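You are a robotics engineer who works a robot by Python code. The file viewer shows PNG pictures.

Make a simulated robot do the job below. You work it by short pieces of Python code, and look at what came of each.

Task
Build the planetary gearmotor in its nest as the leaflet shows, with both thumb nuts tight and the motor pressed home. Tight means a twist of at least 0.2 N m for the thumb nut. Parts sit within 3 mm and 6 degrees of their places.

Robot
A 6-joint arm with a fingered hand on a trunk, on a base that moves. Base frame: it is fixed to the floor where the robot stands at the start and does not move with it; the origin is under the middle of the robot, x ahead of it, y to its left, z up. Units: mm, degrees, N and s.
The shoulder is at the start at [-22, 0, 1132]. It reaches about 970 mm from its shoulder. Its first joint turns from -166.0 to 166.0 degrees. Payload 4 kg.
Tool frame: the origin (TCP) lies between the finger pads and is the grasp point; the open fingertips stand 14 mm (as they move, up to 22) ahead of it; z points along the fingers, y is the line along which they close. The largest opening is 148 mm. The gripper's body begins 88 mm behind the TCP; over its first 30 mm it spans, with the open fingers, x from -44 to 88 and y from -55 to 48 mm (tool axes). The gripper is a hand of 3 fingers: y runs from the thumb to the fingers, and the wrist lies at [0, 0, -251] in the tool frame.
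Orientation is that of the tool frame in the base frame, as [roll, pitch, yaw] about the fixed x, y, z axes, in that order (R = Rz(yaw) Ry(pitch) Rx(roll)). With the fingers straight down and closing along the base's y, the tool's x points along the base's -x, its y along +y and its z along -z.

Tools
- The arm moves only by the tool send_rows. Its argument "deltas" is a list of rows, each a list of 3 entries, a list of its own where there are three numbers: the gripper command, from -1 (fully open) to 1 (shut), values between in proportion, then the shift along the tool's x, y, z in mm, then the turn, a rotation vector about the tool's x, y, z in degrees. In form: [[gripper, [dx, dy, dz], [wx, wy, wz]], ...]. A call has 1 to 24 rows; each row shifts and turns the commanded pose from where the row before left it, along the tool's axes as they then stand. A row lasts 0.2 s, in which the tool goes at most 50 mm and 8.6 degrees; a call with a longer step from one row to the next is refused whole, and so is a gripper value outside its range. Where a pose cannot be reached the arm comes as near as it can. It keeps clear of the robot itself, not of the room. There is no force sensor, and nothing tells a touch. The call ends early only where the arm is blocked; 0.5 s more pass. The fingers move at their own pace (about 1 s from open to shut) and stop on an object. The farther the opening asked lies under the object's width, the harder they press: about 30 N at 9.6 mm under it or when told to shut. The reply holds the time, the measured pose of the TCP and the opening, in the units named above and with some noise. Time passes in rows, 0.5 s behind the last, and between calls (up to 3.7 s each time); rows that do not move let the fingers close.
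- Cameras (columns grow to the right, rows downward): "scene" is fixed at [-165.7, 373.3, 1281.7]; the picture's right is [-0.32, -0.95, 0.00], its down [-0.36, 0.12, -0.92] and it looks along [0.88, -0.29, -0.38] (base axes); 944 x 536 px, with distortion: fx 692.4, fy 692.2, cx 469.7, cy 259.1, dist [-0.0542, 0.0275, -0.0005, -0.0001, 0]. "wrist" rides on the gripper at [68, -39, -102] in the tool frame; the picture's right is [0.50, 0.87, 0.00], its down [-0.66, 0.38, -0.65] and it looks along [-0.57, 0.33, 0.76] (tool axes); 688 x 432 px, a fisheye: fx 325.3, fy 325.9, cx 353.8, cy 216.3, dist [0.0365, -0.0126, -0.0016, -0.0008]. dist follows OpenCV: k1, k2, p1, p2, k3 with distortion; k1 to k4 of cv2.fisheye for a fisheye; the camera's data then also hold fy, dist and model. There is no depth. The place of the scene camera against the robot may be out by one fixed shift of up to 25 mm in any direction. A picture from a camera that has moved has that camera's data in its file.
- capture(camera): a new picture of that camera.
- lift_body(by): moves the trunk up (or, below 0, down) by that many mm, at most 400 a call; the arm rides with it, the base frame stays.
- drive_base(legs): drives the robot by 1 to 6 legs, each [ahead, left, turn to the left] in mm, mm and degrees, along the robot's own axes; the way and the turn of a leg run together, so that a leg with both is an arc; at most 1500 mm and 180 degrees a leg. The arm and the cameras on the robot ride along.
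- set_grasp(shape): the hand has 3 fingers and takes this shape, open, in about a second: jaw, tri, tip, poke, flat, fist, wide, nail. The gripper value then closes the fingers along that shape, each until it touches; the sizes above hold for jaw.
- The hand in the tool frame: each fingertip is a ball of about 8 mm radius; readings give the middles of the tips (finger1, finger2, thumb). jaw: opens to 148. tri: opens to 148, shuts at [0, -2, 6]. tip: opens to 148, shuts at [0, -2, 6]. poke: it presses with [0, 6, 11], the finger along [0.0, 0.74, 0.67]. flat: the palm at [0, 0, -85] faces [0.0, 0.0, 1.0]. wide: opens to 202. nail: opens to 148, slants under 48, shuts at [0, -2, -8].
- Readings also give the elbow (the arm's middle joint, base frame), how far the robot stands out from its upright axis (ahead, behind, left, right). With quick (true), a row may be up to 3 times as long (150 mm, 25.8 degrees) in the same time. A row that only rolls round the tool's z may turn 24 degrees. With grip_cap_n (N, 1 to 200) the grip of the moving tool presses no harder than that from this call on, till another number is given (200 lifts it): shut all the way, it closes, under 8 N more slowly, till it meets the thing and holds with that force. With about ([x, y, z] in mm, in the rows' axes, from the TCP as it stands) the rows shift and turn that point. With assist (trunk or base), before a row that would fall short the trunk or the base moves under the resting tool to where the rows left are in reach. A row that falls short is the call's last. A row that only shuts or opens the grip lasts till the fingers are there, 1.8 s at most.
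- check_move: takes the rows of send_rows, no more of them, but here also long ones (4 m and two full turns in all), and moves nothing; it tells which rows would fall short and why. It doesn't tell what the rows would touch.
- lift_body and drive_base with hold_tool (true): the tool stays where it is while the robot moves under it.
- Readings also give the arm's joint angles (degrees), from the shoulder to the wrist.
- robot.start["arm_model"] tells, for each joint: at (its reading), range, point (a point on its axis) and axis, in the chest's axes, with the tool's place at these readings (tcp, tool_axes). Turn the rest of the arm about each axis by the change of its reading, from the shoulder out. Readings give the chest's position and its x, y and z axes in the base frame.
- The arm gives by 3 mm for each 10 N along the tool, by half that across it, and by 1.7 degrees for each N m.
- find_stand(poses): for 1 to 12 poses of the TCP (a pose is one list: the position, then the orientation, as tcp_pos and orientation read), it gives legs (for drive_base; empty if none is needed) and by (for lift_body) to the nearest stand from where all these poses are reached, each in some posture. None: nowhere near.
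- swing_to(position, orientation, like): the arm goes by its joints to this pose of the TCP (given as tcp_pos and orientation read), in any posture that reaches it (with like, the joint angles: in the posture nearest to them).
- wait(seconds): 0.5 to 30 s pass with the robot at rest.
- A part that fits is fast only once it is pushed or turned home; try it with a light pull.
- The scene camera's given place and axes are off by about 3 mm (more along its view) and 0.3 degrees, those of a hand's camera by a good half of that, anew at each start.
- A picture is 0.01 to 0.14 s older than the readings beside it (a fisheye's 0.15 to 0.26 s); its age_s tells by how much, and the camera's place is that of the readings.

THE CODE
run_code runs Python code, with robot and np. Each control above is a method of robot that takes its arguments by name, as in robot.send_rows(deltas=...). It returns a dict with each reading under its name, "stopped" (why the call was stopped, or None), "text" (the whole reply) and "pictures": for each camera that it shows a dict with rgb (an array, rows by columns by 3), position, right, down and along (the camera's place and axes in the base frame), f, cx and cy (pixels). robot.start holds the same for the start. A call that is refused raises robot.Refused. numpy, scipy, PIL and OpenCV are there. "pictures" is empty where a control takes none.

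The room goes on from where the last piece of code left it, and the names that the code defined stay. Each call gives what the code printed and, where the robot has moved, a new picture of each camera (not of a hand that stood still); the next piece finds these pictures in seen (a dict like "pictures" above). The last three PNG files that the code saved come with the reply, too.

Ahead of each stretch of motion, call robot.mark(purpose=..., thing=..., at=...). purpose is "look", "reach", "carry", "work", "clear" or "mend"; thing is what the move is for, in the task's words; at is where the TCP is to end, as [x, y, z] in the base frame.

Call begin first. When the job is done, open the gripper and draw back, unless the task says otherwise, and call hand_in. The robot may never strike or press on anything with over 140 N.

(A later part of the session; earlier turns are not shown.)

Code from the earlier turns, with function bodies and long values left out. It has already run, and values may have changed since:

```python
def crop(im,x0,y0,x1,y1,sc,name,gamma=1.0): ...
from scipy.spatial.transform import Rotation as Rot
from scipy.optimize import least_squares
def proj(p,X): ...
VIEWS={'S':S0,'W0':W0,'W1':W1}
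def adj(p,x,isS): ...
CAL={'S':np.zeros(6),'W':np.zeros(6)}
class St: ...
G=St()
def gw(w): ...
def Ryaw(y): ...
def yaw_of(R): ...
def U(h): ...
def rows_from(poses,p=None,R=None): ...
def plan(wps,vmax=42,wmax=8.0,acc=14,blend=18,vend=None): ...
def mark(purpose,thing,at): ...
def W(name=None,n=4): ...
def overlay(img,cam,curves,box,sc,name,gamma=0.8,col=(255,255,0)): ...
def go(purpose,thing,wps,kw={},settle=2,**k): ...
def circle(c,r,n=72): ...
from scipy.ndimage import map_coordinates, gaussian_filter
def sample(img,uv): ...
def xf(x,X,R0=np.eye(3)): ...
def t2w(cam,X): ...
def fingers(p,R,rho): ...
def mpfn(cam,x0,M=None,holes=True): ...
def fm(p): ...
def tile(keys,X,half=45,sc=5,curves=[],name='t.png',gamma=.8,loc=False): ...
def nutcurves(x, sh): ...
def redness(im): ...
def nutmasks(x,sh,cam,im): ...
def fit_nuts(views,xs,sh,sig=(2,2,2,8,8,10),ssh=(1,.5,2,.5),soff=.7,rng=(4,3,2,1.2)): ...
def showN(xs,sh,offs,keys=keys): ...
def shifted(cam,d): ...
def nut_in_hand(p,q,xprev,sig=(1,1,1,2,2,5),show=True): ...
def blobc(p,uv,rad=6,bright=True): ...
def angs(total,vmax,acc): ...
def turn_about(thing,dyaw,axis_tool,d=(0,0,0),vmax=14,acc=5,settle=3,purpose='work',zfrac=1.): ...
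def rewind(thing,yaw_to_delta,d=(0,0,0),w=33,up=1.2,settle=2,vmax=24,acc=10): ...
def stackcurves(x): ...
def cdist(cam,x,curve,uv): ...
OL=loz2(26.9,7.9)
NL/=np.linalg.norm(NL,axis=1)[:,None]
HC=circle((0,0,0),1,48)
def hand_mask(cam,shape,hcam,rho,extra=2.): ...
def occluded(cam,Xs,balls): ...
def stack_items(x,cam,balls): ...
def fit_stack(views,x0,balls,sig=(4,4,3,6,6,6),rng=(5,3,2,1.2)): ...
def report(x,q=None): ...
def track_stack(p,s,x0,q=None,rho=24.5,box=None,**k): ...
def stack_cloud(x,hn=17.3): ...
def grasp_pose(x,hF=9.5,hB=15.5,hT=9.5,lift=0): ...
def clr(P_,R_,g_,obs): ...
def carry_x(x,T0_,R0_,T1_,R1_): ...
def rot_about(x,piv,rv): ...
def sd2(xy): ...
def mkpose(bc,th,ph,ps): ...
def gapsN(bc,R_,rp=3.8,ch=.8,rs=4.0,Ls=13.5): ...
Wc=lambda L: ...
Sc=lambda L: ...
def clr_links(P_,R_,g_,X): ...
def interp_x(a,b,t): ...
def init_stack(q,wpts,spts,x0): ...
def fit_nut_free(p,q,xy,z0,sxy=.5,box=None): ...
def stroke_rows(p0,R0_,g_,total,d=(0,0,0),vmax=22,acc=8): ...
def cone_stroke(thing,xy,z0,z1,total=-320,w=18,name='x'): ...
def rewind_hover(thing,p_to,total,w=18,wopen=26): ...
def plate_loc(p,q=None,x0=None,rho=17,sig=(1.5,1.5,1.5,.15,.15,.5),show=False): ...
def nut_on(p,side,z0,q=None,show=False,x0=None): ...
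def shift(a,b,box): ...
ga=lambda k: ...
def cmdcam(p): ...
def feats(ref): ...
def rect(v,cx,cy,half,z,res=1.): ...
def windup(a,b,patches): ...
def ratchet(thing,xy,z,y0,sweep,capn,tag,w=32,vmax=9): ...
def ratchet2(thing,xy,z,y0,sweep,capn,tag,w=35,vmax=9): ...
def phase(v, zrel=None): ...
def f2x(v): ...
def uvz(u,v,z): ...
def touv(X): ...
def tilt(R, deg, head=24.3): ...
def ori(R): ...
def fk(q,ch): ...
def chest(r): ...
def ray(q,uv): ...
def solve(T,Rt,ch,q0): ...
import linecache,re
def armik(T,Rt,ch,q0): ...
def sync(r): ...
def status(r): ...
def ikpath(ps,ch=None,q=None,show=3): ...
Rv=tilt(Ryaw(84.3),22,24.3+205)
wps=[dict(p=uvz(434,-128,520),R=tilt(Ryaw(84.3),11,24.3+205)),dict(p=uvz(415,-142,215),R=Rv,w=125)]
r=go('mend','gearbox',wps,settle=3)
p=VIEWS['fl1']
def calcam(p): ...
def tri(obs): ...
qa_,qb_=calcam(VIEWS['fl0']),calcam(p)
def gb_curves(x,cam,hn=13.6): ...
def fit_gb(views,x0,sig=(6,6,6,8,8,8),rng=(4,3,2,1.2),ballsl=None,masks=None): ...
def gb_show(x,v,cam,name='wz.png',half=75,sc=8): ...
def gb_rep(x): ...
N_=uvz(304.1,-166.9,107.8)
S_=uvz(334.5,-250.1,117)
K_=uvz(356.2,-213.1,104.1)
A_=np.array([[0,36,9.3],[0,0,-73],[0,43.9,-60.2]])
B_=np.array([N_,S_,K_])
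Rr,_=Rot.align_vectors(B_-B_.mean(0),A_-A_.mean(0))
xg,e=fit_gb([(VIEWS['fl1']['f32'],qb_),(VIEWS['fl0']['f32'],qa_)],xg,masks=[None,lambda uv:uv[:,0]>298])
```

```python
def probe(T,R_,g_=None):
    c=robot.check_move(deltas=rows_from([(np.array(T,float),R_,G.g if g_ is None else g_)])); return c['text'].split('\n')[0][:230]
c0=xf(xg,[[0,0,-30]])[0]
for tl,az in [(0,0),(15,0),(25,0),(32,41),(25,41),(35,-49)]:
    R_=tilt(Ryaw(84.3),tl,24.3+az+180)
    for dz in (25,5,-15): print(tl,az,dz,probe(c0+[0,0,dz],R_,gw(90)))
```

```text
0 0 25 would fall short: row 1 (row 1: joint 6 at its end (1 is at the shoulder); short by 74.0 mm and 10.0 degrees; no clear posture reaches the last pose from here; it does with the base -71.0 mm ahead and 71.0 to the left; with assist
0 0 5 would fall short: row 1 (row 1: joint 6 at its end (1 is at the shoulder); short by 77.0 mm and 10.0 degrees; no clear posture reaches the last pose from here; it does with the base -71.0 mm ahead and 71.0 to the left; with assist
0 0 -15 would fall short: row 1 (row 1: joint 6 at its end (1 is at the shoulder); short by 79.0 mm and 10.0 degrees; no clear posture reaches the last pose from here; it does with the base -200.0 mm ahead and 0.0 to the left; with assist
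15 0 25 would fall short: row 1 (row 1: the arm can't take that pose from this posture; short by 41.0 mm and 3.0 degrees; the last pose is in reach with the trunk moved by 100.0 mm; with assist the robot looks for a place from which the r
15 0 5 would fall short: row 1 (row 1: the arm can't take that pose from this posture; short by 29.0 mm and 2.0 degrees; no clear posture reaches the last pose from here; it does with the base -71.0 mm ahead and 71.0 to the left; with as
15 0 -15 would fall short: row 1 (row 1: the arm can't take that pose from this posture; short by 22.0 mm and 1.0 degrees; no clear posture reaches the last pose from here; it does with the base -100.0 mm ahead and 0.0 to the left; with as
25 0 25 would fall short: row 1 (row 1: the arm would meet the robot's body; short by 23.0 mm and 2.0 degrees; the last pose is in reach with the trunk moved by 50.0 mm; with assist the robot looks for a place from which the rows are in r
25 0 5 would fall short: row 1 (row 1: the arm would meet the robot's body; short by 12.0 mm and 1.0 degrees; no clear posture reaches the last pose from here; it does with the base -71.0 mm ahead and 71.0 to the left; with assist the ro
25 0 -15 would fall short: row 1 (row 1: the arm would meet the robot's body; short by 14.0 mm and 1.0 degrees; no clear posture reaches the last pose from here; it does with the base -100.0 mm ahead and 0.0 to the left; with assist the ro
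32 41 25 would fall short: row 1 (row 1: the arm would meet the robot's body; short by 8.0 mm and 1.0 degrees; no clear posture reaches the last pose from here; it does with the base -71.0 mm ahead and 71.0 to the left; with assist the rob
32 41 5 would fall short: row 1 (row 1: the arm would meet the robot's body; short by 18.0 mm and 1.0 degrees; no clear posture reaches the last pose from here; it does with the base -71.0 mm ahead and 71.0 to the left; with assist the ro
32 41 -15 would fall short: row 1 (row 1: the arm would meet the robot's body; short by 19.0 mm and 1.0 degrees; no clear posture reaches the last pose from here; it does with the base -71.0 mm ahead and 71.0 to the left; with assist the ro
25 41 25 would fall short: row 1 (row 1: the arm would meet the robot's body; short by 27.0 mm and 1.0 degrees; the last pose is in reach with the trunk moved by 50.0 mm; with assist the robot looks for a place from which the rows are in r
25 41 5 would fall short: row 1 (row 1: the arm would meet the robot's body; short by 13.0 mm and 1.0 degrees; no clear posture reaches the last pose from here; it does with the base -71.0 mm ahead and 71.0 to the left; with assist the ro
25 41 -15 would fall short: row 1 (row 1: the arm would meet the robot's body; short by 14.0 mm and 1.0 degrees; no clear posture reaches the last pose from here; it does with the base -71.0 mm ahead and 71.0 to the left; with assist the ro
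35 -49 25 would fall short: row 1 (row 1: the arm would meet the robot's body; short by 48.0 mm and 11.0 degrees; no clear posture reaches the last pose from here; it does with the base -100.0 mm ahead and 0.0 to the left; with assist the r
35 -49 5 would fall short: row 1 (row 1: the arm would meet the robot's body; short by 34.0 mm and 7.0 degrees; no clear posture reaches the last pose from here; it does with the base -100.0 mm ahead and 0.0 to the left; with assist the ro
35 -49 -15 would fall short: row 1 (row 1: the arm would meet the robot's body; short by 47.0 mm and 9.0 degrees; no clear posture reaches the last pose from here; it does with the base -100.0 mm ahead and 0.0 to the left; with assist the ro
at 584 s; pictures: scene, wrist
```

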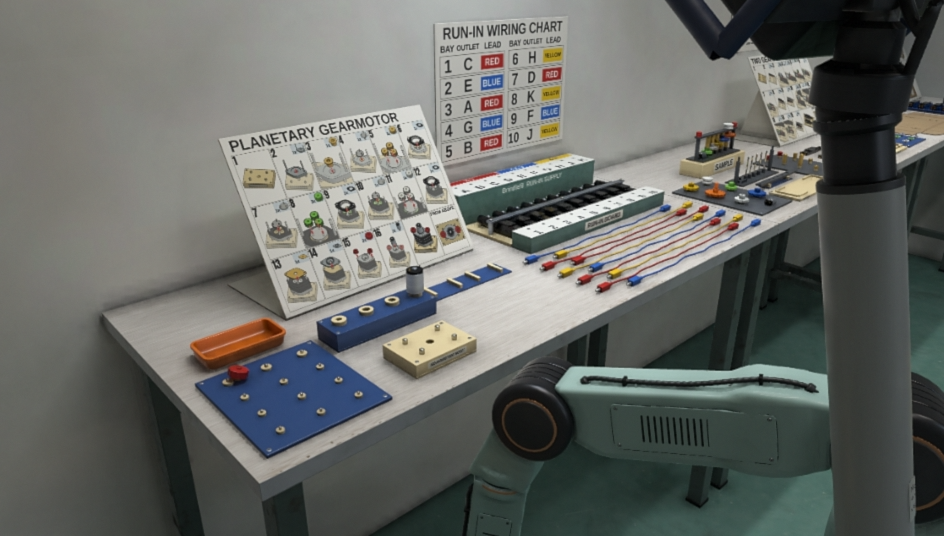

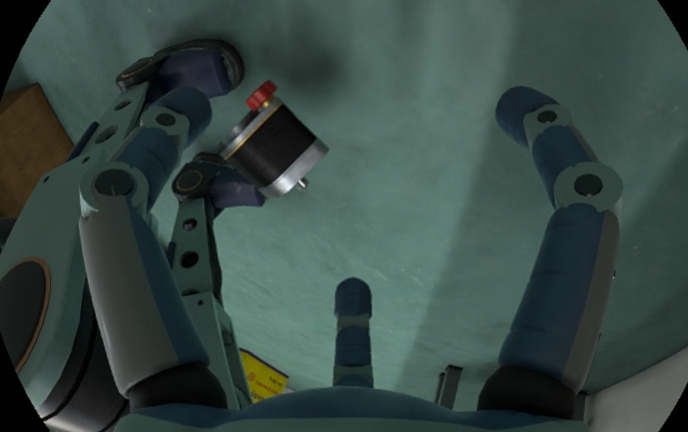

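```python
def probe_line(T,R_,back=110,step=6,g_=None):
    T=np.array(T,float); z=R_[:,2]; ds=np.arange(back,-.1,-step)[-23:]
    ps=[(T-z*d,R_,G.g if g_ is None else g_) for d in ds]
    c=robot.check_move(deltas=rows_from(ps)); t=c['text'].split('\n')[0]
    if 'every row' in t: return 'OK'
    m=re.search(r'\(row (\d+): ([^;]*);',t); i=int(m.group(1))-1
    return 'stop@%d %s'%(ds[i],m.group(2)[:38])
for az in (0,20,41,60,80):
    out=[]
    for tl in (35,42,50,58):
        out.append(probe_line(c0,tilt(Ryaw(84.3),tl,24.3+az+180),g_=gw(90)))
    print(az,out)
BU=touv(np.r_[G.last['robot x, y, heading'][:2],0]); print(BU)
for rel in [(330,100),(300,200),(260,220),(220,250),(160,280),(100,300),(300,0)]:
    az=np.degrees(np.arctan2(rel[1],rel[0]))
    print(rel,probe_line(uvz(BU[0]+rel[0],BU[1]+rel[1],20),tilt(Ryaw(84.3),22,24.3+az+180),back=176,step=8))
```

```text
0 ["stop@20 the arm would meet the robot's body", "stop@26 the arm would meet the robot's body", "stop@32 the arm would meet the robot's body", 'stop@110 the arm is stretched']
20 ["stop@26 the arm would meet the robot's body", "stop@32 the arm would meet the robot's body", "stop@38 the arm would meet the robot's body", 'stop@110 the arm is stretched']
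41 ["stop@26 the arm would meet the robot's body", "stop@32 the arm would meet the robot's body", "stop@38 the arm would meet the robot's body", 'stop@110 joint 2 at its end (1 is at the should']
60 ["stop@20 the arm would meet the robot's body", "stop@26 the arm would meet the robot's body", "stop@32 the arm would meet the robot's body", 'stop@104 joint 2 at its end (1 is at the should']
80 ["stop@110 the arm would meet the robot's body", "stop@20 the arm would meet the robot's body", "stop@26 the arm would meet the robot's body", "stop@32 the arm would meet the robot's body"]
[ 125.34 -294.69    0.  ]
(330, 100) stop@48 joint 2 at its end (1 is at the should
(300, 200) stop@64 joint 2 at its end (1 is at the should
(260, 220) stop@40 joint 2 at its end (1 is at the should
(220, 250) stop@32 joint 2 at its end (1 is at the should
(160, 280) stop@32 joint 2 at its end (1 is at the should
(100, 300) stop@40 the arm would meet the robot's body
(300, 0) stop@56 the arm would meet the robot's body
at 584 s; pictures: scene, wrist
```

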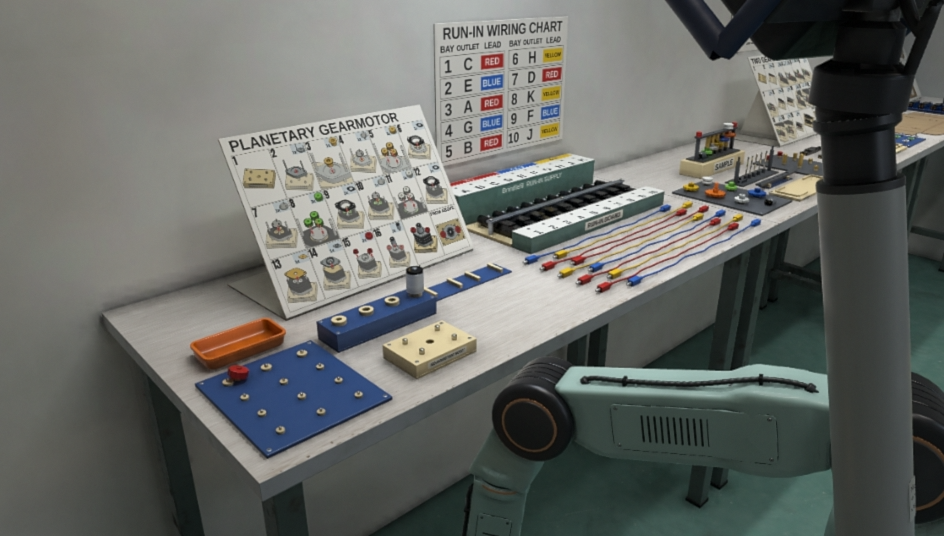

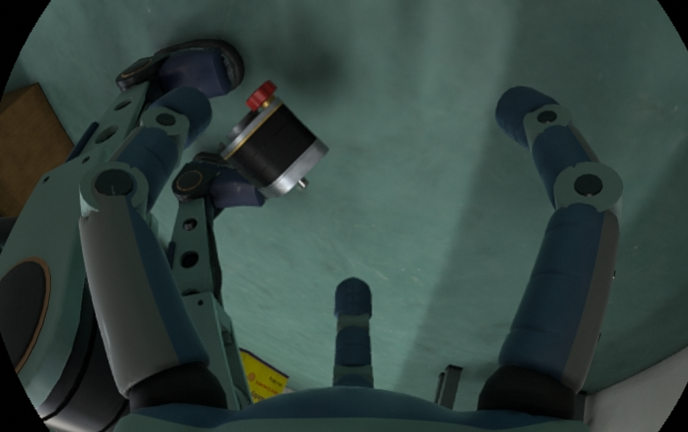

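```python
def sd_loz(xy,R_=26.9,r_=7.9,d=36.):
    x=np.abs(xy[...,0]); y=np.abs(xy[...,1]); b=(R_-r_)/d; a=np.sqrt(1-b*b); k=-b*x+a*y
    return np.where(k<0,np.hypot(x,y)-R_,np.where(k>a*d,np.hypot(x,y-d)-r_,a*x+b*y-R_))
def extr(d2,z,z0,z1):
    dz=np.abs(z-(z0+z1)/2)-(z1-z0)/2; return np.minimum(np.maximum(d2,dz),0)+np.hypot(np.maximum(d2,0),np.maximum(dz,0))
def sd_parts(X,nuts=(1,)):
    z=X[...,2]; r0=np.hypot(X[...,0],X[...,1])
    D={'body':extr(sd_loz(X),z,-60.2,0),'boss':extr(np.abs(r0-15.65)-1.45,z,-1,6.3),'shaft':extr(r0-4,z,-73.7,-59)}
    for s_ in (1,-1):
        r1=np.hypot(X[...,0],X[...,1]-36*s_)
        if s_ in nuts: D['nut%d'%s_]=np.minimum(extr(r1-13.1,z,5,13.8),extr(r1-7,z,0,6))
        else: D['stud']=extr(r1-3,z,-1,9.5)
    return D
def sd_gb(X): return np.min(list(sd_parts(X).values()),0)
TS=np.linspace(0,1,9)
def fing_pts(p,R,rho,i):
    caps=fingers(p,R,rho)[3*i:3*i+3]; return np.vstack([a+(b-a)*TS[:,None] for a,b,r_ in caps]),np.repeat([c[2] for c in caps],len(TS))
def close_on(p,R,r0=80):
    # p,R in the gearbox's frame; gives for each finger: rho, part, point, normal, link
    out=[]
    for i,a in enumerate((30,150,-90)):
        rho=r0
        for it in range(60):
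            X,rr=fing_pts(p,R,rho,i); d=sd_gb(X)-rr; j=d.argmin()
            if d[j]<.05 or rho<7: break
            rho-=max(d[j]*.9,.05)
        n=np.array([sd_gb(X[j]+e*.05)-sd_gb(X[j]-e*.05) for e in np.eye(3)]); n/=np.linalg.norm(n)
        parts=sd_parts(X[j]); out.append(dict(rho=rho,part=min(parts,key=parts.get),pt=X[j]-n*rr[j],n=n,j=j,off=np.degrees(np.arccos(np.clip(n@(R@U(a)),-1,1))),hook=np.degrees(np.arcsin(n@R[:,2])),
                        near={k:round(float((v-rr).min()),1) for k,v in sd_parts(X).items() if (v-rr).min()<6}))
    return out
def show_close(o):
    for n_,c in zip(('f1','f2','th'),o): print('   ',n_,'rho %.1f'%c['rho'],c['part'],'pt',c['pt'].round(0),'off %.0f hook %.0f link %d'%(c['off'],c['hook'],c['j']),c['near'])
Rg=Rot.from_rotvec(np.radians(xg[3:6])).as_matrix(); print('gearbox x axis in world',Rg[:,0].round(2))
sx=np.sign(Rg[2,0])   # +x*sx is up
def pose_b(depth,s0,a0,roll=0,pitch=0,yaw=0):
    # tool z = down (gearbox -x*sx), tool -y (thumb) = +y (nut ear); ball plane 'depth' below the axis
    ez=np.array([-sx,0,0.]); ey=np.array([0,-1.,0]); R=np.stack([np.cross(ey,ez),ey,ez],1)@Rot.from_euler('xyz',[roll,pitch,yaw],degrees=True).as_matrix()
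    return np.array([0,s0,a0])+R[:,2]*(depth-6.4),R
for depth in (0,5,9):
    for s0 in (0,4,8):
        for yw in (0,):
            print(depth,s0,yw); show_close(close_on(*pose_b(depth,s0,-30,yaw=yw)))
```

```text
gearbox x axis in world [0.08 0.2  0.98]
0 0 0
    f1 rho 43.9 body pt [ -0. -23. -60.] off 30 hook 0 link 0 {'body': 0.0}
    f2 rho 52.6 stud pt [ -0. -33.  10.] off 65 hook 1 link 0 {'boss': 5.5, 'stud': 0.0}
    th rho 51.4 body pt [  0.  44. -30.] off 1 hook -1 link 0 {'body': 0.0}
0 4 0
    f1 rho 43.9 body pt [ -0. -19. -60.] off 30 hook 0 link 0 {'body': 0.0, 'shaft': 5.3}
    f2 rho 49.5 boss pt [ -0. -17.   6.] off 1 hook 0 link 0 {'body': 5.1, 'boss': 0.0, 'stud': 2.6}
    th rho 47.4 body pt [  0.  44. -30.] off 1 hook -1 link 0 {'body': 0.0}
0 8 0
    f1 rho 43.9 body pt [ -0. -15. -60.] off 30 hook 0 link 0 {'body': 0.0, 'shaft': 1.4}
    f2 rho 50.8 boss pt [ -0. -17.   6.] off 22 hook 0 link 0 {'boss': 0.0}
    th rho 43.4 body pt [  0.  44. -30.] off 1 hook -1 link 0 {'body': 0.0}
5 0 0
    f1 rho 43.9 body pt [ -5. -23. -60.] off 30 hook 0 link 0 {'body': 0.0}
    f2 rho 50.7 stud pt [ -1. -33.  10.] off 70 hook 12 link 1 {'boss': 4.0, 'stud': 0.0}
    th rho 50.9 body pt [ -1.  44. -30.] off 7 hook 7 link 1 {'body': 0.0}
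5 4 0
    f1 rho 43.9 body pt [ -5. -19. -60.] off 30 hook 0 link 0 {'body': 0.0}
    f2 rho 49.2 boss pt [ -4. -17.   6.] off 7 hook 7 link 0 {'body': 4.8, 'boss': 0.0, 'stud': 2.7}
    th rho 46.8 body pt [ -1.  44. -30.] off 7 hook 7 link 1 {'body': 0.0}
5 8 0
    f1 rho 43.9 body pt [ -5. -15. -60.] off 30 hook 0 link 0 {'body': 0.0, 'shaft': 2.2}
    f2 rho 50.7 boss pt [ -5. -16.   6.] off 19 hook 3 link 0 {'boss': 0.0}
    th rho 42.8 body pt [ -2.  44. -30.] off 15 hook 15 link 0 {'body': 0.0}
9 0 0
    f1 rho 43.9 body pt [ -9. -23. -60.] off 30 hook 0 link 0 {'body': 0.0}
    f2 rho 48.3 stud pt [ -1. -33.  10.] off 69 hook 10 link 3 {'body': 4.0, 'boss': 2.6, 'stud': 0.0}
    th rho 50.4 body pt [ -2.  44. -30.] off 12 hook 12 link 2 {'body': 0.0}
9 4 0
    f1 rho 43.9 body pt [ -9. -19. -60.] off 30 hook 0 link 0 {'body': 0.0}
    f2 rho 48.5 boss pt [ -7. -16.   6.] off 16 hook 14 link 0 {'body': 4.2, 'boss': 0.0, 'stud': 2.9}
    th rho 46.1 body pt [ -2.  44. -30.] off 12 hook 12 link 2 {'body': 0.0}
9 8 0
    f1 rho 43.9 body pt [ -9. -15. -60.] off 30 hook 0 link 0 {'body': 0.0, 'shaft': 3.4}
    f2 rho 50.3 boss pt [ -8. -15.   6.] off 15 hook 9 link 0 {'body': 5.7, 'boss': 0.0}
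    th rho 41.8 body pt [ -2.  44. -30.] off 12 hook 12 link 2 {'body': 0.0}
at 584 s; pictures: none, as the robot has not moved
```

```python
def gb2w(x,pR):
    Rm=Rot.from_rotvec(np.radians(x[3:6])).as_matrix(); return x[:3]+Rm@pR[0],Rm@pR[1]
def desc(R): z=touv(-R[:,2]); return 'tilt %.0f az %.0f yaw %.0f'%(np.degrees(np.arccos(z[2])),np.degrees(np.arctan2(z[1],z[0])),yaw_of(R))
def lowest(T,R,rho): return min(min(a[2],b[2])-r_ for a,b,r_ in fingers(T,R,rho))
for yw in (-10,0,10):
  for roll,pitch in [(0,0),(-6,0),(6,0),(0,10),(0,-10),(-6,10),(6,10),(-6,-10),(6,-10)]:
    pR=pose_b(4,5,-27,roll,pitch,yw); T,R_=gb2w(xg,pR)
    if touv(-R_[:,2])[0]<.15: continue
    c=robot.check_move(deltas=rows_from([(T+[0,0,6],R_,gw(96))]))['text'].split('\n')[0]
    print(yw,roll,pitch,desc(R_),'low %.0f'%lowest(T,R_,56),c[c.find('degrees;')+8:][:95] if 'short' in c else c)
```

```text
-10 0 0 tilt 12 az 43 yaw 345 low 89  the last pose is in reach with the trunk moved by 100.0 mm; with assist the robot looks for a 
-10 -6 0 tilt 18 az 45 yaw 345 low 83  no clear posture reaches the last pose from here; it does with the base -71.0 mm ahead and 71.
-10 0 -10 tilt 17 az 7 yaw 343 low 89  the last pose is in reach with the trunk moved by 100.0 mm; with assist the robot looks for a 
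-10 -6 -10 tilt 22 az 18 yaw 343 low 83  no clear posture reaches the last pose from here; it does with the base -71.0 mm ahead and 71.
-10 6 -10 tilt 13 az -11 yaw 343 low 94  the last pose is in reach with the trunk moved by 100.0 mm; with assist the robot looks for a 
0 0 0 tilt 12 az 43 yaw 336 low 89  the last pose is in reach with the trunk moved by 100.0 mm; with assist the robot looks for a 
0 -6 0 tilt 18 az 42 yaw 336 low 83  no clear posture reaches the last pose from here; it does with the base -71.0 mm ahead and 71.
0 0 -10 tilt 16 az 3 yaw 334 low 89  the last pose is in reach with the trunk moved by 50.0 mm; with assist the robot looks for a p
0 -6 -10 tilt 21 az 13 yaw 334 low 83  no clear posture reaches the last pose from here; it does with the base -71.0 mm ahead and 71.
0 6 -10 tilt 12 az -16 yaw 334 low 94  the last pose is in reach with the trunk moved by 100.0 mm; with assist the robot looks for a 
10 0 0 tilt 12 az 43 yaw 326 low 89  the last pose is in reach with the trunk moved by 100.0 mm; with assist the robot looks for a 
10 -6 0 tilt 18 az 39 yaw 326 low 83  no clear posture reaches the last pose from here; it does with the base -71.0 mm ahead and 71.
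10 0 -10 tilt 14 az -1 yaw 324 low 89  the last pose is in reach with the trunk moved by 50.0 mm; with assist the robot looks for a p
10 -6 10 tilt 22 az 66 yaw 328 low 83  no clear posture reaches the last pose from here; it does with the base -71.0 mm ahead and 71.
10 -6 -10 tilt 20 az 8 yaw 324 low 83  no clear posture reaches the last pose from here; it does with the base -71.0 mm ahead and 71.
10 6 -10 tilt 10 az -20 yaw 324 low 95  the last pose is in reach with the trunk moved by 100.0 mm; with assist the robot looks for a
at 584 s; pictures: scene, wrist
```

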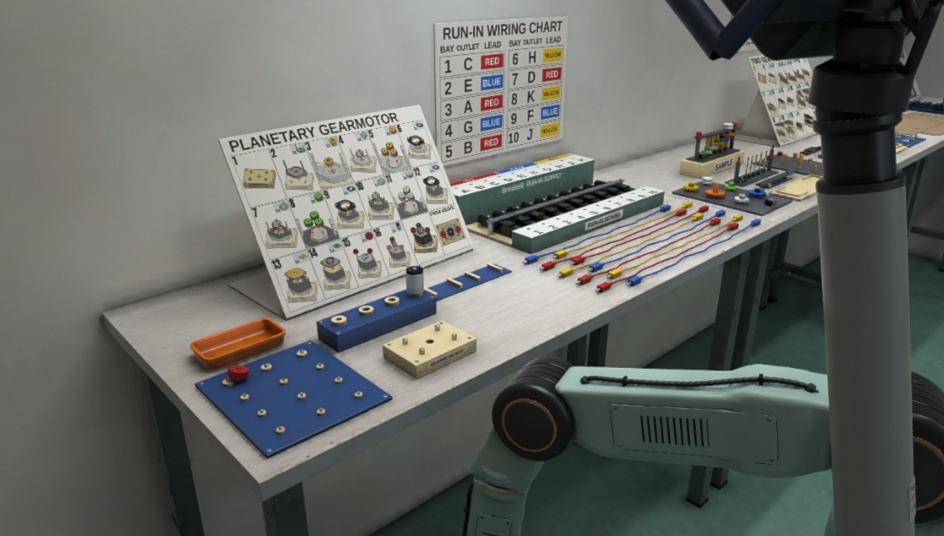

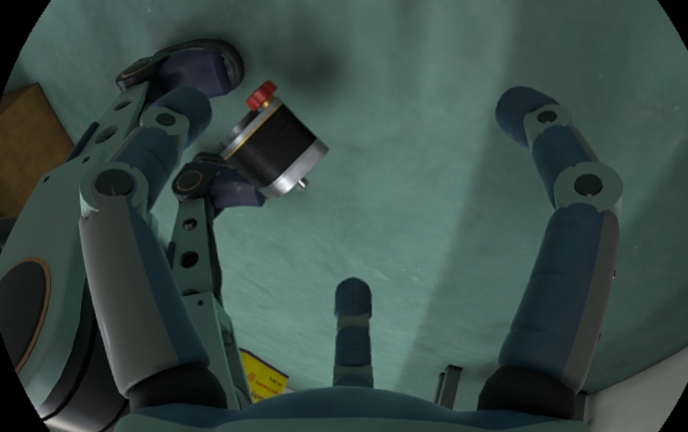

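```python
mark('mend','gearbox',G.p)
r=robot.lift_body(by=100,hold_tool=True); status(r); G.last=r
p=W('fl2',8); qc_=calcam(p)
xg2,e=fit_gb([(p['f32'],qc_)],xg); print(e); gb_rep(xg2); gb_show(xg2,p,qc_)
ch=chest(r)
for yw,roll,pitch in [(0,0,0),(-10,0,0),(-10,3,-5),(0,3,-5),(10,3,-5),(-10,3,0)]:
    T,R_=gb2w(xg,pose_b(3,5,-27,roll,pitch,yw)); sols=set()
    for q4,q5,q6 in [(0,20,160),(-60,15,170),(60,15,100),(150,-15,0),(-150,-15,0),(90,-15,80),(-90,-15,-100),(0,20,-170),(-60,15,-130)]:
        q,e=armik(T,R_,ch,[-15,112,0,60,q4,q5,q6])
        if e<.5: sols.add(tuple(q.round(0).astype(int).tolist()))
    print(yw,roll,pitch,desc(R_),sols)
```

```text
{'time': 585.8, 'stopped': None, 'tcp_pos': [440.1, 44.1, 214.0], 'orientation': [-167.4, 17.5, 86.2], 'joint angles': [-20.4, 100.4, 0.0, 54.0, -9.9, 35.9, 60.5], 'robot x, y, heading': [235.5, -217.0, 24.6], 'trunk travel left (down, up)': [-100.0, 217.0], 'chest position': [175.8, -243.2, 954.9], 'chest axes': [[0.8874, 0.4073, -0.2161], [-0.4172, 0.9088, 0.0], [0.1964, 0.0902, 0.9764]], 'stands out': [444.0, 317.0, 348.0, 260.0]}
0.38464551407136316
centre uv [ 304.5 -221.1  115.5] axis az 131.6 elev -0.2 nut dir [ 0.74  0.65 -0.16] elev -9.2 lowest [ 284.8 -198.6   88.5] top 142.5
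0 0 0 tilt 12 az 43 yaw 336 {(-17, 112, 0, 64, -70, 9, -133), (-17, 112, 0, 64, 110, -9, 47)}
-10 0 0 tilt 12 az 43 yaw 345 {(-17, 112, 0, 64, -70, 9, -143), (-17, 112, 0, 64, 110, -9, 37)}
-10 3 -5 tilt 12 az 15 yaw 344 {(-13, 111, 0, 65, 138, -5, 5), (-13, 111, 0, 65, -45, 4, -172)}
0 3 -5 tilt 11 az 15 yaw 335 {(-13, 111, 0, 66, 117, -3, 36), (-13, 111, 0, 66, -63, 3, -143)}
10 3 -5 tilt 10 az 16 yaw 325 {(-13, 111, 0, 67, -95, 3, -102), (-13, 111, 0, 67, 85, -3, 78)}
-10 3 0 tilt 9 az 40 yaw 345 {(-16, 111, 0, 67, 78, -7, 67), (-16, 111, 0, 67, -102, 7, -113)}
at 586 s; pictures: scene, wrist, wz.png
```

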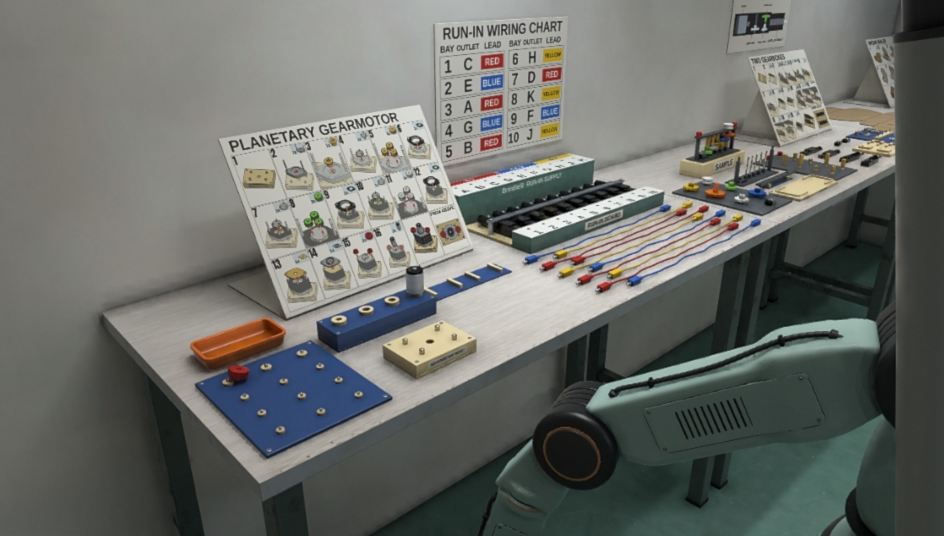

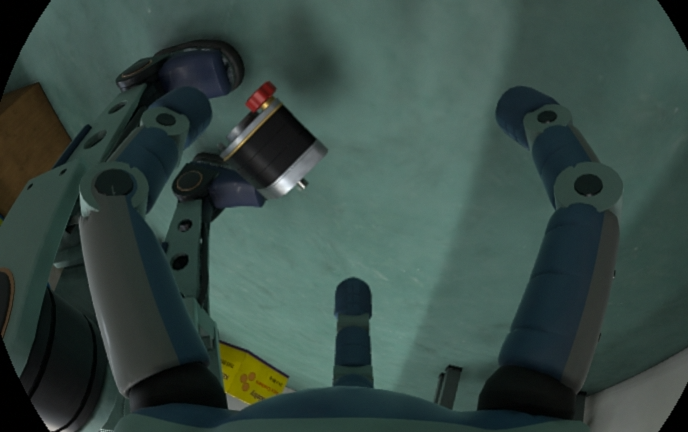

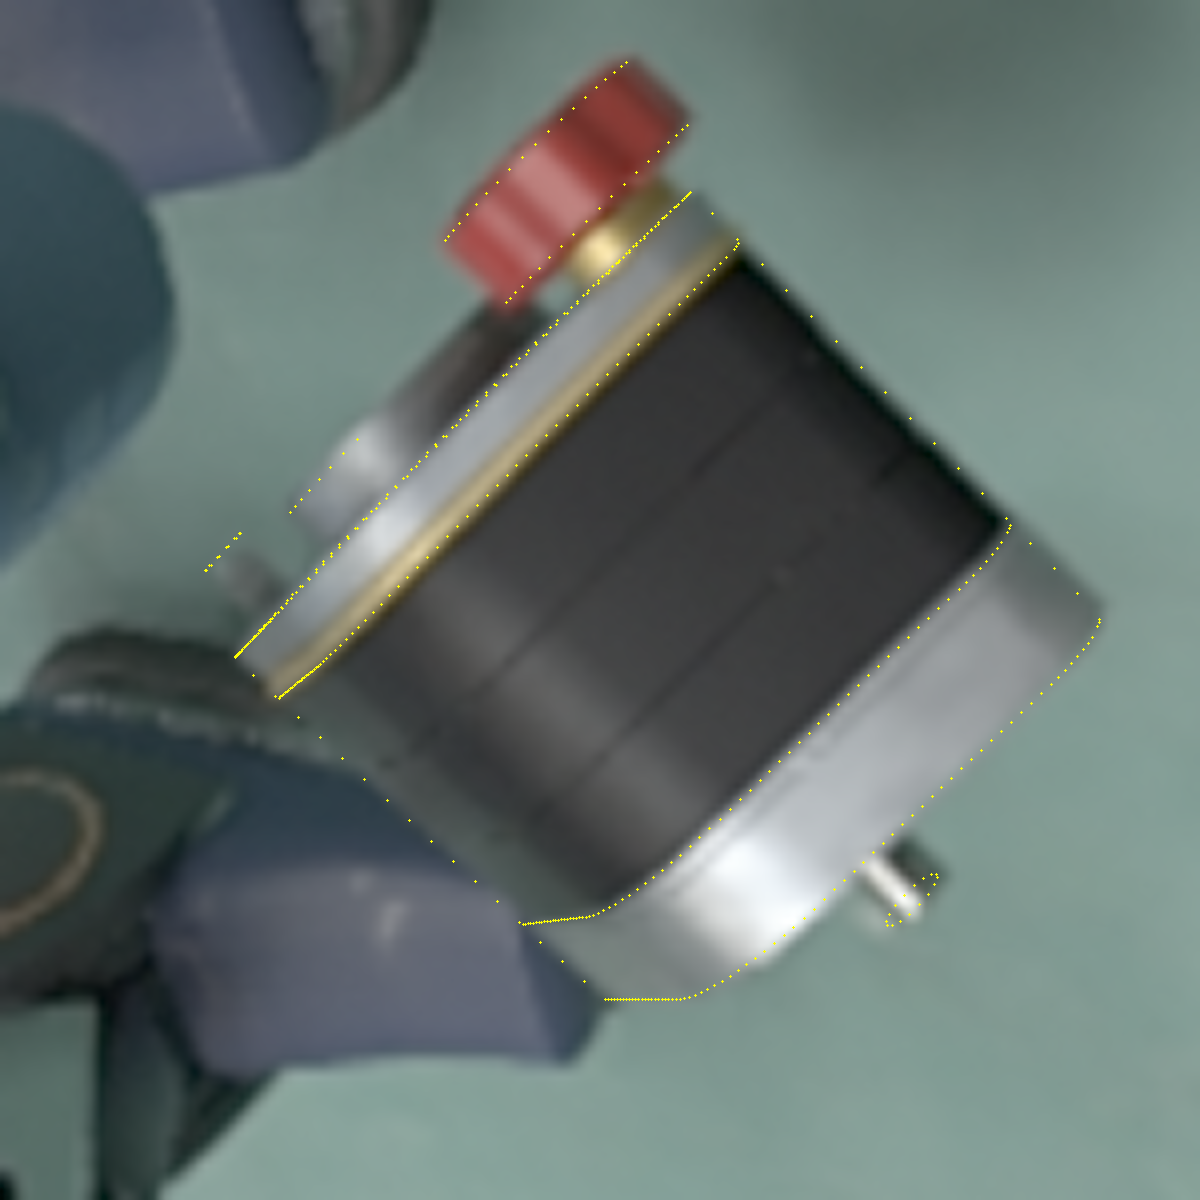

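```python
K0=tri([(qa_,(252,42)),(qb_,(19,313))]); print('knee disc, full squat',touv(K0).round(0),proj(qa_,K0[None]).round(0),proj(qb_,K0[None]).round(0))
A0=tri([(qa_,(212,31)),(qb_,(136,66))]); print('ankle',touv(A0).round(0))
crop(VIEWS['fl2']['f32'],0,150,260,432,4,'wz.png',.5)
xg=xg2
TG,RG=gb2w(xg,pose_b(2,5,-27,-3,0,0)); print(desc(RG),touv(TG).round(0),lowest(TG,RG,56))
def seq(items):
    # items: list of (T,R,w) -> rows by plan with forced turning direction through intermediate yaws
    return [dict(p=a,R=b,w=c,**d) for a,b,c,d in items]
Ra=lambda y,t,az: tilt(Ryaw(y),t,24.3+az+180)
wps=seq([(uvz(425,-150,215),Ra(170,21,28),110,{}),(uvz(415,-165,210),Ra(255,20,30),100,{}),(uvz(372,-185,195),Ra(310,18,42),96,{}),(TG-RG[:,2]*62,RG,96,dict(v=20))])
ps=plan(wps,wmax=8.4); print(len(ps)); Q=ikpath(ps+plan([dict(p=TG,R=RG)])[-1:],show=3)
```

```text
knee disc, full squat [ 280. -149.  327.] [[253.  43.]] [[ 16. 310.]]
ankle [ 125. -153.   88.]
tilt 12 az 42 yaw 336 [ 307. -215.  119.] 91.05816698374777
32
0 [-20, 100, 0, 54, -10, 36, 57] e 0.0 elbow [ 397. -166.  773.] wrist [ 500. -102.  447.] tcp [ 415. -142.  215.]
3 [-20, 100, 0, 54, -11, 36, 36] e 0.0 elbow [ 397. -167.  773.] wrist [ 502. -103.  448.] tcp [ 418. -144.  215.]
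6 [-20, 100, 0, 54, -11, 36, 11] e 0.0 elbow [ 398. -168.  773.] wrist [ 503. -104.  448.] tcp [ 421. -147.  215.]
9 [-20, 100, 0, 54, -12, 36, -14] e 0.0 elbow [ 399. -169.  774.] wrist [ 504. -107.  449.] tcp [ 424. -149.  215.]
12 [-20, 100, 0, 55, -13, 35, -38] e 0.0 elbow [ 400. -171.  775.] wrist [ 502. -110.  448.] tcp [ 423. -153.  214.]
15 [-19, 100, 0, 56, -14, 33, -63] e 0.0 elbow [ 401. -172.  776.] wrist [ 497. -113.  447.] tcp [ 420. -157.  213.]
18 [-19, 99, 0, 58, -14, 32, -87] e 0.0 elbow [ 402. -174.  777.] wrist [ 493. -118.  446.] tcp [ 417. -161.  211.]
21 [-19, 99, 0, 59, -16, 30, -111] e 0.0 elbow [ 403. -175.  778.] wrist [ 485. -123.  444.] tcp [ 411. -167.  209.]
24 [-19, 99, 0, 64, -23, 25, -128] e 0.0 elbow [ 402. -171.  779.] wrist [ 458. -126.  438.] tcp [ 392. -176.  202.]
27 [-20, 99, 0, 68, -32, 20, -142] e 0.0 elbow [ 401. -170.  778.] wrist [ 431. -133.  434.] tcp [ 372. -185.  195.]
30 [-18, 100, 0, 79, -81, 9, -116] e 0.0 elbow [ 401. -177.  772.] wrist [ 368. -163.  426.] tcp [ 326. -202.  182.]
32 [-17, 111, 0, 65, -73, 9, -131] e 0.0 elbow [ 364. -196.  711.] wrist [ 346. -179.  364.] tcp [ 307. -215.  119.]
at 586 s; pictures: wz.png
```

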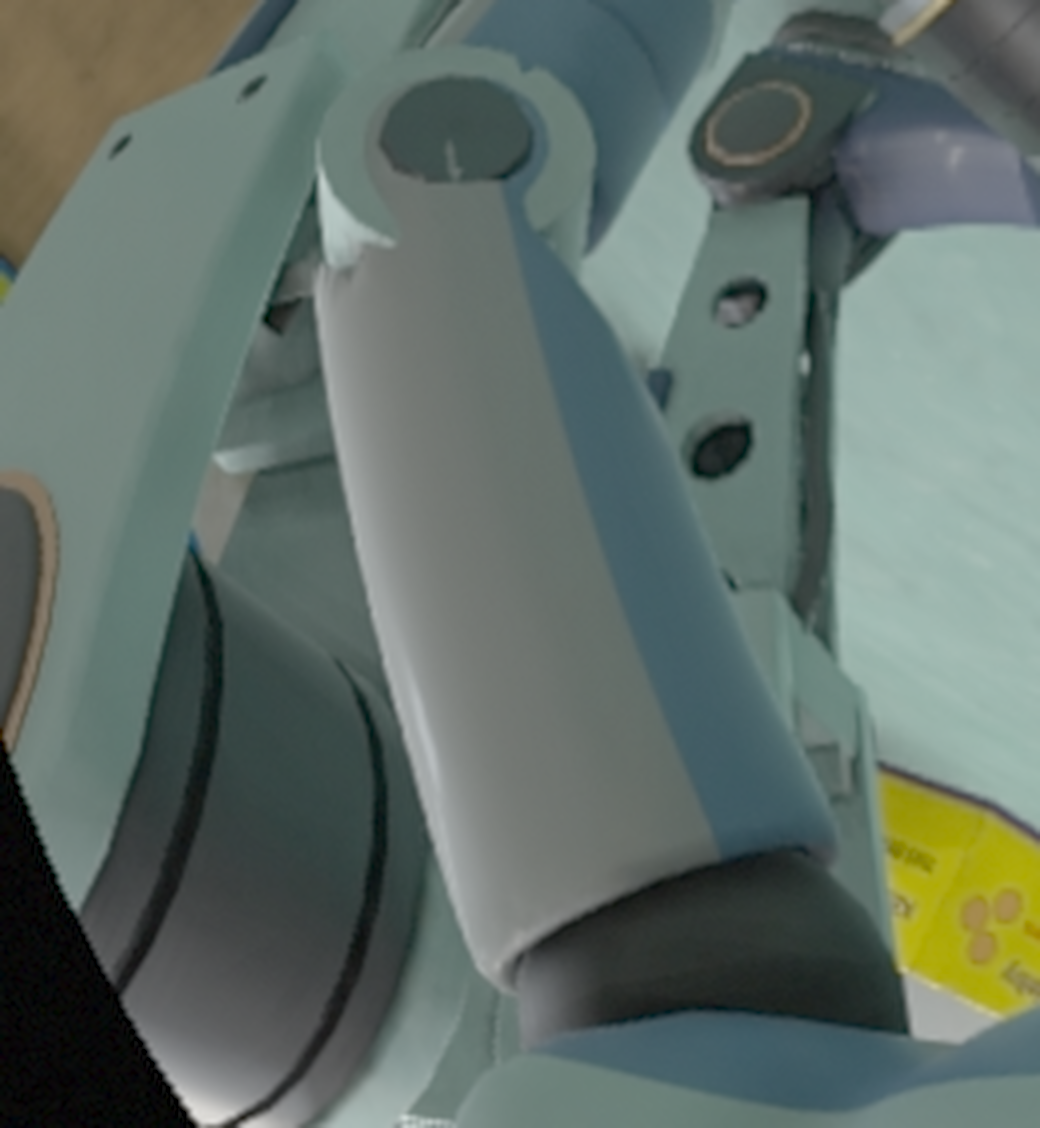

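```python
for dp,s0,a0,roll,pitch,yw in [(3,5,-27,-2,-6,0),(3,5,-27,-2,-6,7),(3,5,-27,-2,-6,-7),(4,4,-27,-1,-7,7),(4,7,-27,-1,-7,7),(4,2,-27,-1,-7,7)]:
    pR=pose_b(dp,s0,a0,roll,pitch,yw); T,R_=gb2w(xg,pR); q,e=armik(T,R_,ch,[-17,111,0,65,-50,10,-150]); q2,e2=armik(T-R_[:,2]*60,R_,ch,q)
    print((dp,s0,a0,roll,pitch,yw),desc(R_),'low %.1f'%lowest(T,R_,57),q.round(0).tolist(),round(e,1),q2.round(0).tolist(),touv(fk(q,ch)[2][5]).round(0)); show_close(close_on(*pR))
```

```text
(3, 5, -27, -2, -6, 0) tilt 13 az 14 yaw 335 low 90.9 [-13.0, 111.0, 0.0, 64.0, -35.0, 5.0, -172.0] 1.5 [-13.0, 101.0, 0.0, 79.0, -71.0, 3.0, -136.0] [ 358. -202.  363.]
    f1 rho 47.9 body pt [ -7. -20. -60.] off 30 hook -6 link 0 {'body': 0.0}
    f2 rho 47.0 boss pt [  2. -17.   6.] off 15 hook 5 link 0 {'body': 5.9, 'boss': 0.0, 'stud': 5.1}
    th rho 46.0 body pt [ -2.  44. -27.] off 12 hook 12 link 0 {'body': 0.0}
(3, 5, -27, -2, -6, 7) tilt 12 az 11 yaw 328 low 91.0 [-13.0, 111.0, 0.0, 64.0, -30.0, 5.0, -171.0] 0.0 [-13.0, 101.0, 0.0, 79.0, -94.0, 2.0, -107.0] [ 358. -205.  363.]
    f1 rho 52.2 body pt [ -7. -28. -60.] off 37 hook -6 link 0 {'body': 0.0}
    f2 rho 44.5 boss pt [  2. -14.   6.] off 28 hook 7 link 0 {'boss': 0.0}
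    th rho 46.3 body pt [ -2.  44. -32.] off 14 hook 13 link 0 {'body': 0.0}
(3, 5, -27, -2, -6, -7) tilt 13 az 16 yaw 342 low 91.0 [-14.0, 111.0, 0.0, 64.0, -42.0, 6.0, -172.0] 3.1 [-14.0, 101.0, 0.0, 78.0, -60.0, 4.0, -154.0] [ 357. -198.  364.]
    f1 rho 44.9 body pt [ -7. -14. -60.] off 23 hook -6 link 0 {'body': 0.0, 'shaft': 0.9}
    f2 rho 54.4 stud pt [  1. -33.  10.] off 62 hook -6 link 0 {'stud': 0.0}
    th rho 46.4 body pt [ -2.  44. -21.] off 14 hook 12 link 0 {'body': 0.0}
(4, 4, -27, -1, -7, 7) tilt 12 az 5 yaw 328 low 91.2 [-12.0, 111.0, 0.0, 65.0, -30.0, 3.0, -172.0] 1.3 [-12.0, 101.0, 0.0, 80.0, -143.0, 2.0, -59.0] [ 354. -211.  363.]
    f1 rho 52.6 body pt [ -9. -29. -60.] off 38 hook -7 link 0 {'body': 0.0}
    f2 rho 44.4 boss pt [  1. -14.   6.] off 24 hook 7 link 0 {'boss': 0.0}
    th rho 47.2 body pt [ -1.  44. -33.] off 9 hook 6 link 1 {'body': 0.0}
(4, 7, -27, -1, -7, 7) tilt 12 az 5 yaw 328 low 90.7 [-12.0, 111.0, 0.0, 65.0, -29.0, 3.0, -172.0] 1.8 [-12.0, 101.0, 0.0, 79.0, -132.0, 1.0, -70.0] [ 356. -209.  363.]
    f1 rho 52.6 body pt [ -9. -26. -60.] off 38 hook -7 link 0 {'body': 0.0}
    f2 rho 43.8 boss pt [  1. -14.   6.] off 43 hook 8 link 0 {'body': 5.8, 'boss': 0.0}
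    th rho 44.2 body pt [ -2.  44. -32.] off 15 hook 14 link 0 {'body': 0.0}
(4, 2, -27, -1, -7, 7) tilt 12 az 5 yaw 328 low 91.5 [-12.0, 111.0, 0.0, 66.0, -30.0, 3.0, -172.0] 1.0 [-12.0, 101.0, 0.0, 80.0, -148.0, 2.0, -54.0] [ 353. -213.  363.]
    f1 rho 52.6 body pt [ -9. -31. -60.] off 38 hook -7 link 0 {'body': 0.0}
    f2 rho 44.4 boss pt [  1. -16.   6.] off 24 hook 7 link 0 {'boss': 0.0}
    th rho 49.3 body pt [ -1.  44. -33.] off 9 hook 6 link 1 {'body': 0.0}
at 586 s; pictures: none, as the robot has not moved
```

```python
TG,RG=gb2w(xg,pose_b(0,5,-27,-4,-1.5,0)); print(desc(RG),lowest(TG,RG,56))
wps=seq([(uvz(425,-150,215),Ra(170,21,28),110,{}),(uvz(412,-165,210),Ra(255,20,30),102,{}),(uvz(370,-182,192),Ra(312,18,40),98,{}),(TG-RG[:,2]*58,RG,98,dict(v=20))])
ps=plan(wps,wmax=8.4); Q=ikpath(ps+[(TG,RG,0)],show=5)
sub=ps[1::2]+[ps[-1],(TG-RG[:,2]*30,RG,ps[-1][2]),(TG-RG[:,2]*10,RG,ps[-1][2])]
c=robot.check_move(deltas=rows_from(sub)); print(len(sub),c['text'][:330])
if 'every row' in c['text']:
    r=go('mend','gearbox',wps,settle=3,wmax=8.4)
    p=W('fl3',8); qd_=calcam(p); xg3,e=fit_gb([(p['f32'],qd_)],xg,ballsl=[hand_mask(None,(1,1),qd_,57)]); print(e); gb_rep(xg3); gb_show(xg3,p,qd_,half=110,sc=5)
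```

```text
tilt 13 az 36 yaw 336 92.02200252645692
0 [-20, 100, 0, 54, -10, 36, 57] e 0.0 elbow [ 397. -166.  773.] wrist [ 500. -102.  447.] tcp [ 415. -142.  215.]
5 [-20, 100, 0, 54, -11, 36, 19] e 0.0 elbow [ 398. -168.  773.] wrist [ 503. -104.  448.] tcp [ 420. -146.  215.]
10 [-20, 100, 0, 54, -12, 35, -22] e 0.0 elbow [ 399. -170.  775.] wrist [ 504. -108.  449.] tcp [ 425. -150.  215.]
15 [-19, 100, 0, 57, -14, 33, -63] e 0.0 elbow [ 401. -172.  777.] wrist [ 496. -114.  447.] tcp [ 419. -157.  213.]
20 [-19, 99, 0, 59, -15, 30, -103] e 0.0 elbow [ 404. -174.  779.] wrist [ 487. -121.  446.] tcp [ 413. -164.  210.]
25 [-20, 100, 0, 65, -25, 24, -135] e 0.0 elbow [ 401. -170.  777.] wrist [ 448. -127.  435.] tcp [ 383. -177.  198.]
30 [-18, 101, 0, 77, -64, 9, -134] e 0.0 elbow [ 401. -181.  770.] wrist [ 376. -165.  423.] tcp [ 328. -202.  180.]
32 [-16, 111, 0, 64, -57, 9, -148] e 0.0 elbow [ 366. -199.  712.] wrist [ 354. -181.  365.] tcp [ 307. -215.  121.]
19 every row is in reach
fingertips at the last pose, as now bent (base frame): [[413.0, -122.0, 130.0], [301.0, -72.0, 133.0], [400.0, -2.0, 108.0]]
t 593.4 tcp [378.  -53.5 176.2] cmd [375.16 -57.73 177.37] err [ 2.84  4.23 -1.17] rot err [ 0.25 -0.1  -0.23] yaw 335.6 w 98.0 stopped None
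   tips [[48.8, 27.9, 6.0], [-49.7, 28.6, 6.2], [-0.1, -58.0, 5.7]] q [-17.2, 101.3, 0.0, 77.6, -78.1, 7.8, -124.9]
0.35893351448076416
centre uv [ 304.6 -218.4  117.2] axis az 132.6 elev 0.2 nut dir [ 0.72  0.67 -0.17] elev -10.0 lowest [ 324.7 -240.6   90.2] top 144.2
at 593 s; pictures: scene, wrist, wz.png
```

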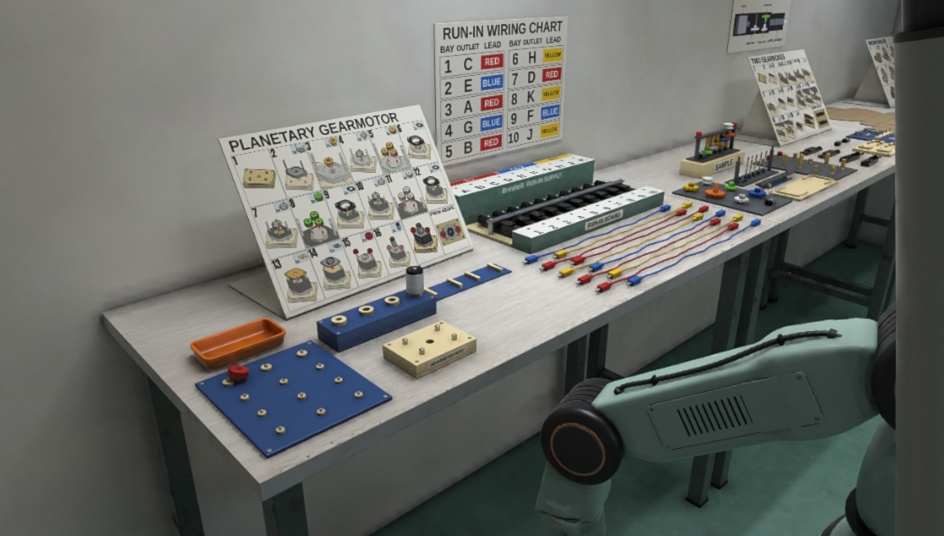

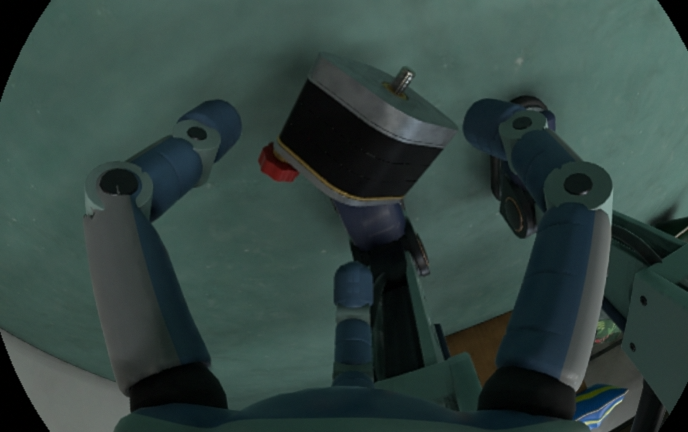

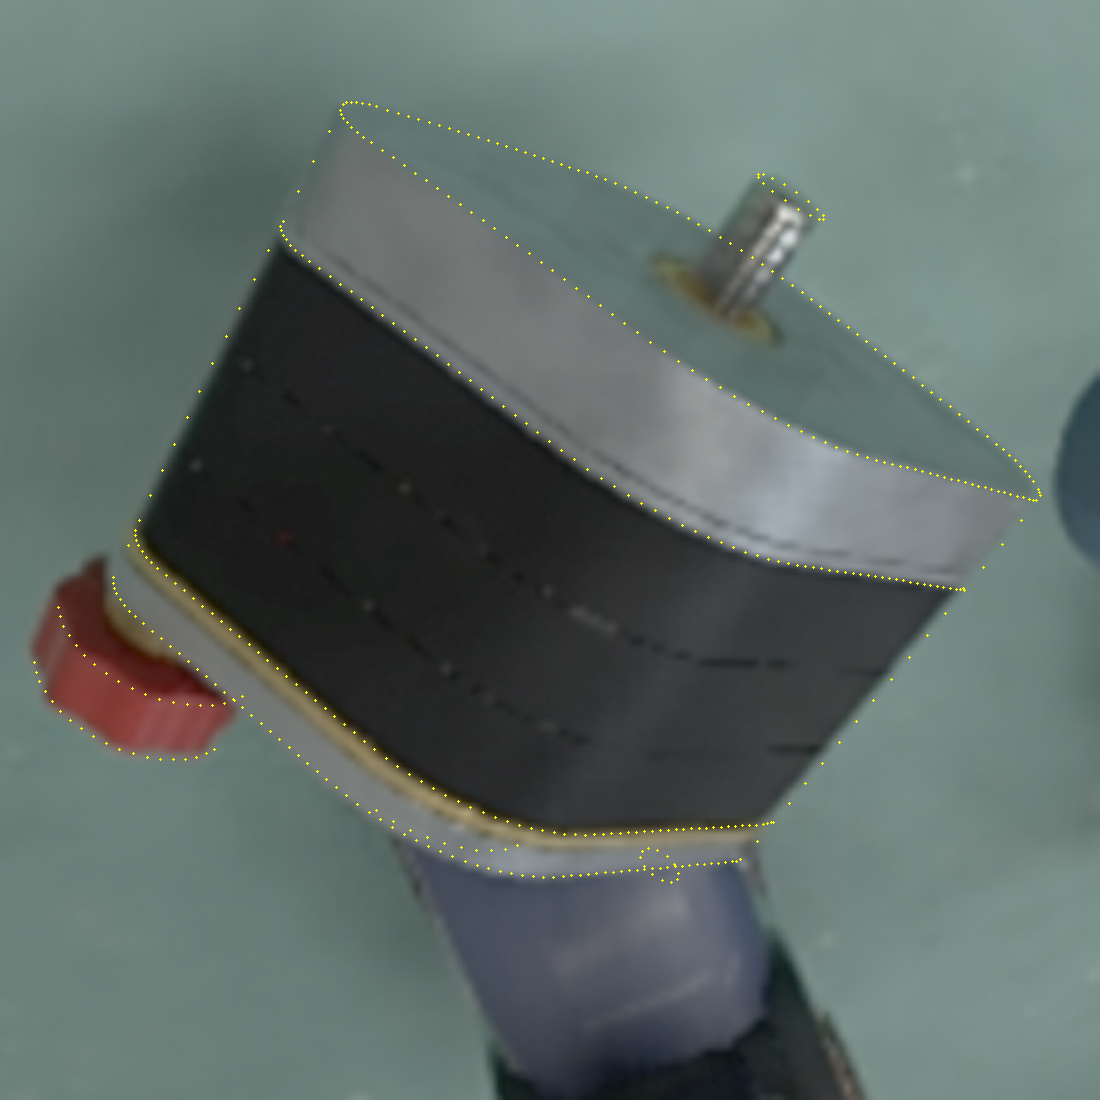

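```python
def handpose(q):
    T=t2w(q,[0,0,0]); return T,np.stack([t2w(q,e)-T for e in np.eye(3)],1)
def in_gb(x,q):
    T,R=handpose(q); Rm=Rot.from_rotvec(np.radians(x[3:6])).as_matrix(); return Rm.T@(T-x[:3]),Rm.T@R
def cmd_for(q,T,R):
    Th,Rh=handpose(q); return G.p+(T-Th),R@Rh.T@G.R
xg=xg3
pR=pose_b(1.5,5,-27,-4,-1.5,0); T_,R_=gb2w(xg,pR); print(desc(R_),lowest(T_,R_,54)); show_close(close_on(*pR))
Tc,Rc=cmd_for(qd_,T_,R_)
ps=plan([dict(p=Tc,R=Rc,w=93,v=14)]); c=robot.check_move(deltas=rows_from(ps)); print(c['text'][:300])
if 'every row' in c['text']:
    r=go('mend','gearbox',[dict(p=Tc,R=Rc,w=93,v=14)],settle=3)
    p=W('fl4',8); qe_=calcam(p); xg4,e=fit_gb([(p['f32'],qe_)],xg,ballsl=[hand_mask(None,(1,1),qe_,54.5)]); print(e); gb_rep(xg4); gb_show(xg4,p,qe_,half=130,sc=4)
    pR=in_gb(xg4,qe_); print(pR[0].round(1),lowest(*handpose(qe_),54.5)); show_close(close_on(*pR))
```

```text
tilt 14 az 36 yaw 337 91.84907482203809
    f1 rho 47.4 body pt [ -1. -20. -60.] off 30 hook -1 link 0 {'body': 0.0}
    f2 rho 47.1 boss pt [  1. -17.   6.] off 15 hook 2 link 0 {'body': 5.9, 'boss': 0.0, 'stud': 5.0}
    th rho 46.0 body pt [ -2.  44. -27.] off 11 hook 11 link 0 {'body': 0.0}
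every row is in reach
fingertips at the last pose, as now bent (base frame): [[401.0, -113.0, 120.0], [309.0, -75.0, 123.0], [388.0, -17.0, 101.0]]
t 595.2 tcp [367.5 -68.1 123.1] cmd [364.66 -70.74 121.46] err [2.84 2.64 1.64] rot err [ 0.35 -0.26  0.15] yaw 336.8 w 92.2 stopped None
   tips [[46.9, 26.2, 6.2], [-47.3, 27.5, 6.3], [-0.3, -53.9, 5.6]] q [-16.7, 111.0, 0.0, 64.4, -55.6, 10.0, -149.6]
0.3387173138892481
centre uv [ 305.4 -218.6  118.1] axis az 132.6 elev 0.2 nut dir [ 0.73  0.67 -0.16] elev -9.5 lowest [ 325.7 -240.6   91.1] top 145.1
[  7.2   4.4 -26.7] 95.42746413004129
    f1 rho 47.7 body pt [  1. -21. -60.] off 30 hook -1 link 0 {'body': 0.0}
    f2 rho 46.3 boss pt [  3. -17.   6.] off 8 hook -1 link 0 {'body': 5.6, 'boss': 0.0, 'stud': 4.3}
    th rho 47.5 body pt [ -1.  44. -26.] off 4 hook 4 link 0 {'body': 0.0}
at 595 s; pictures: scene, wrist, wz.png
```

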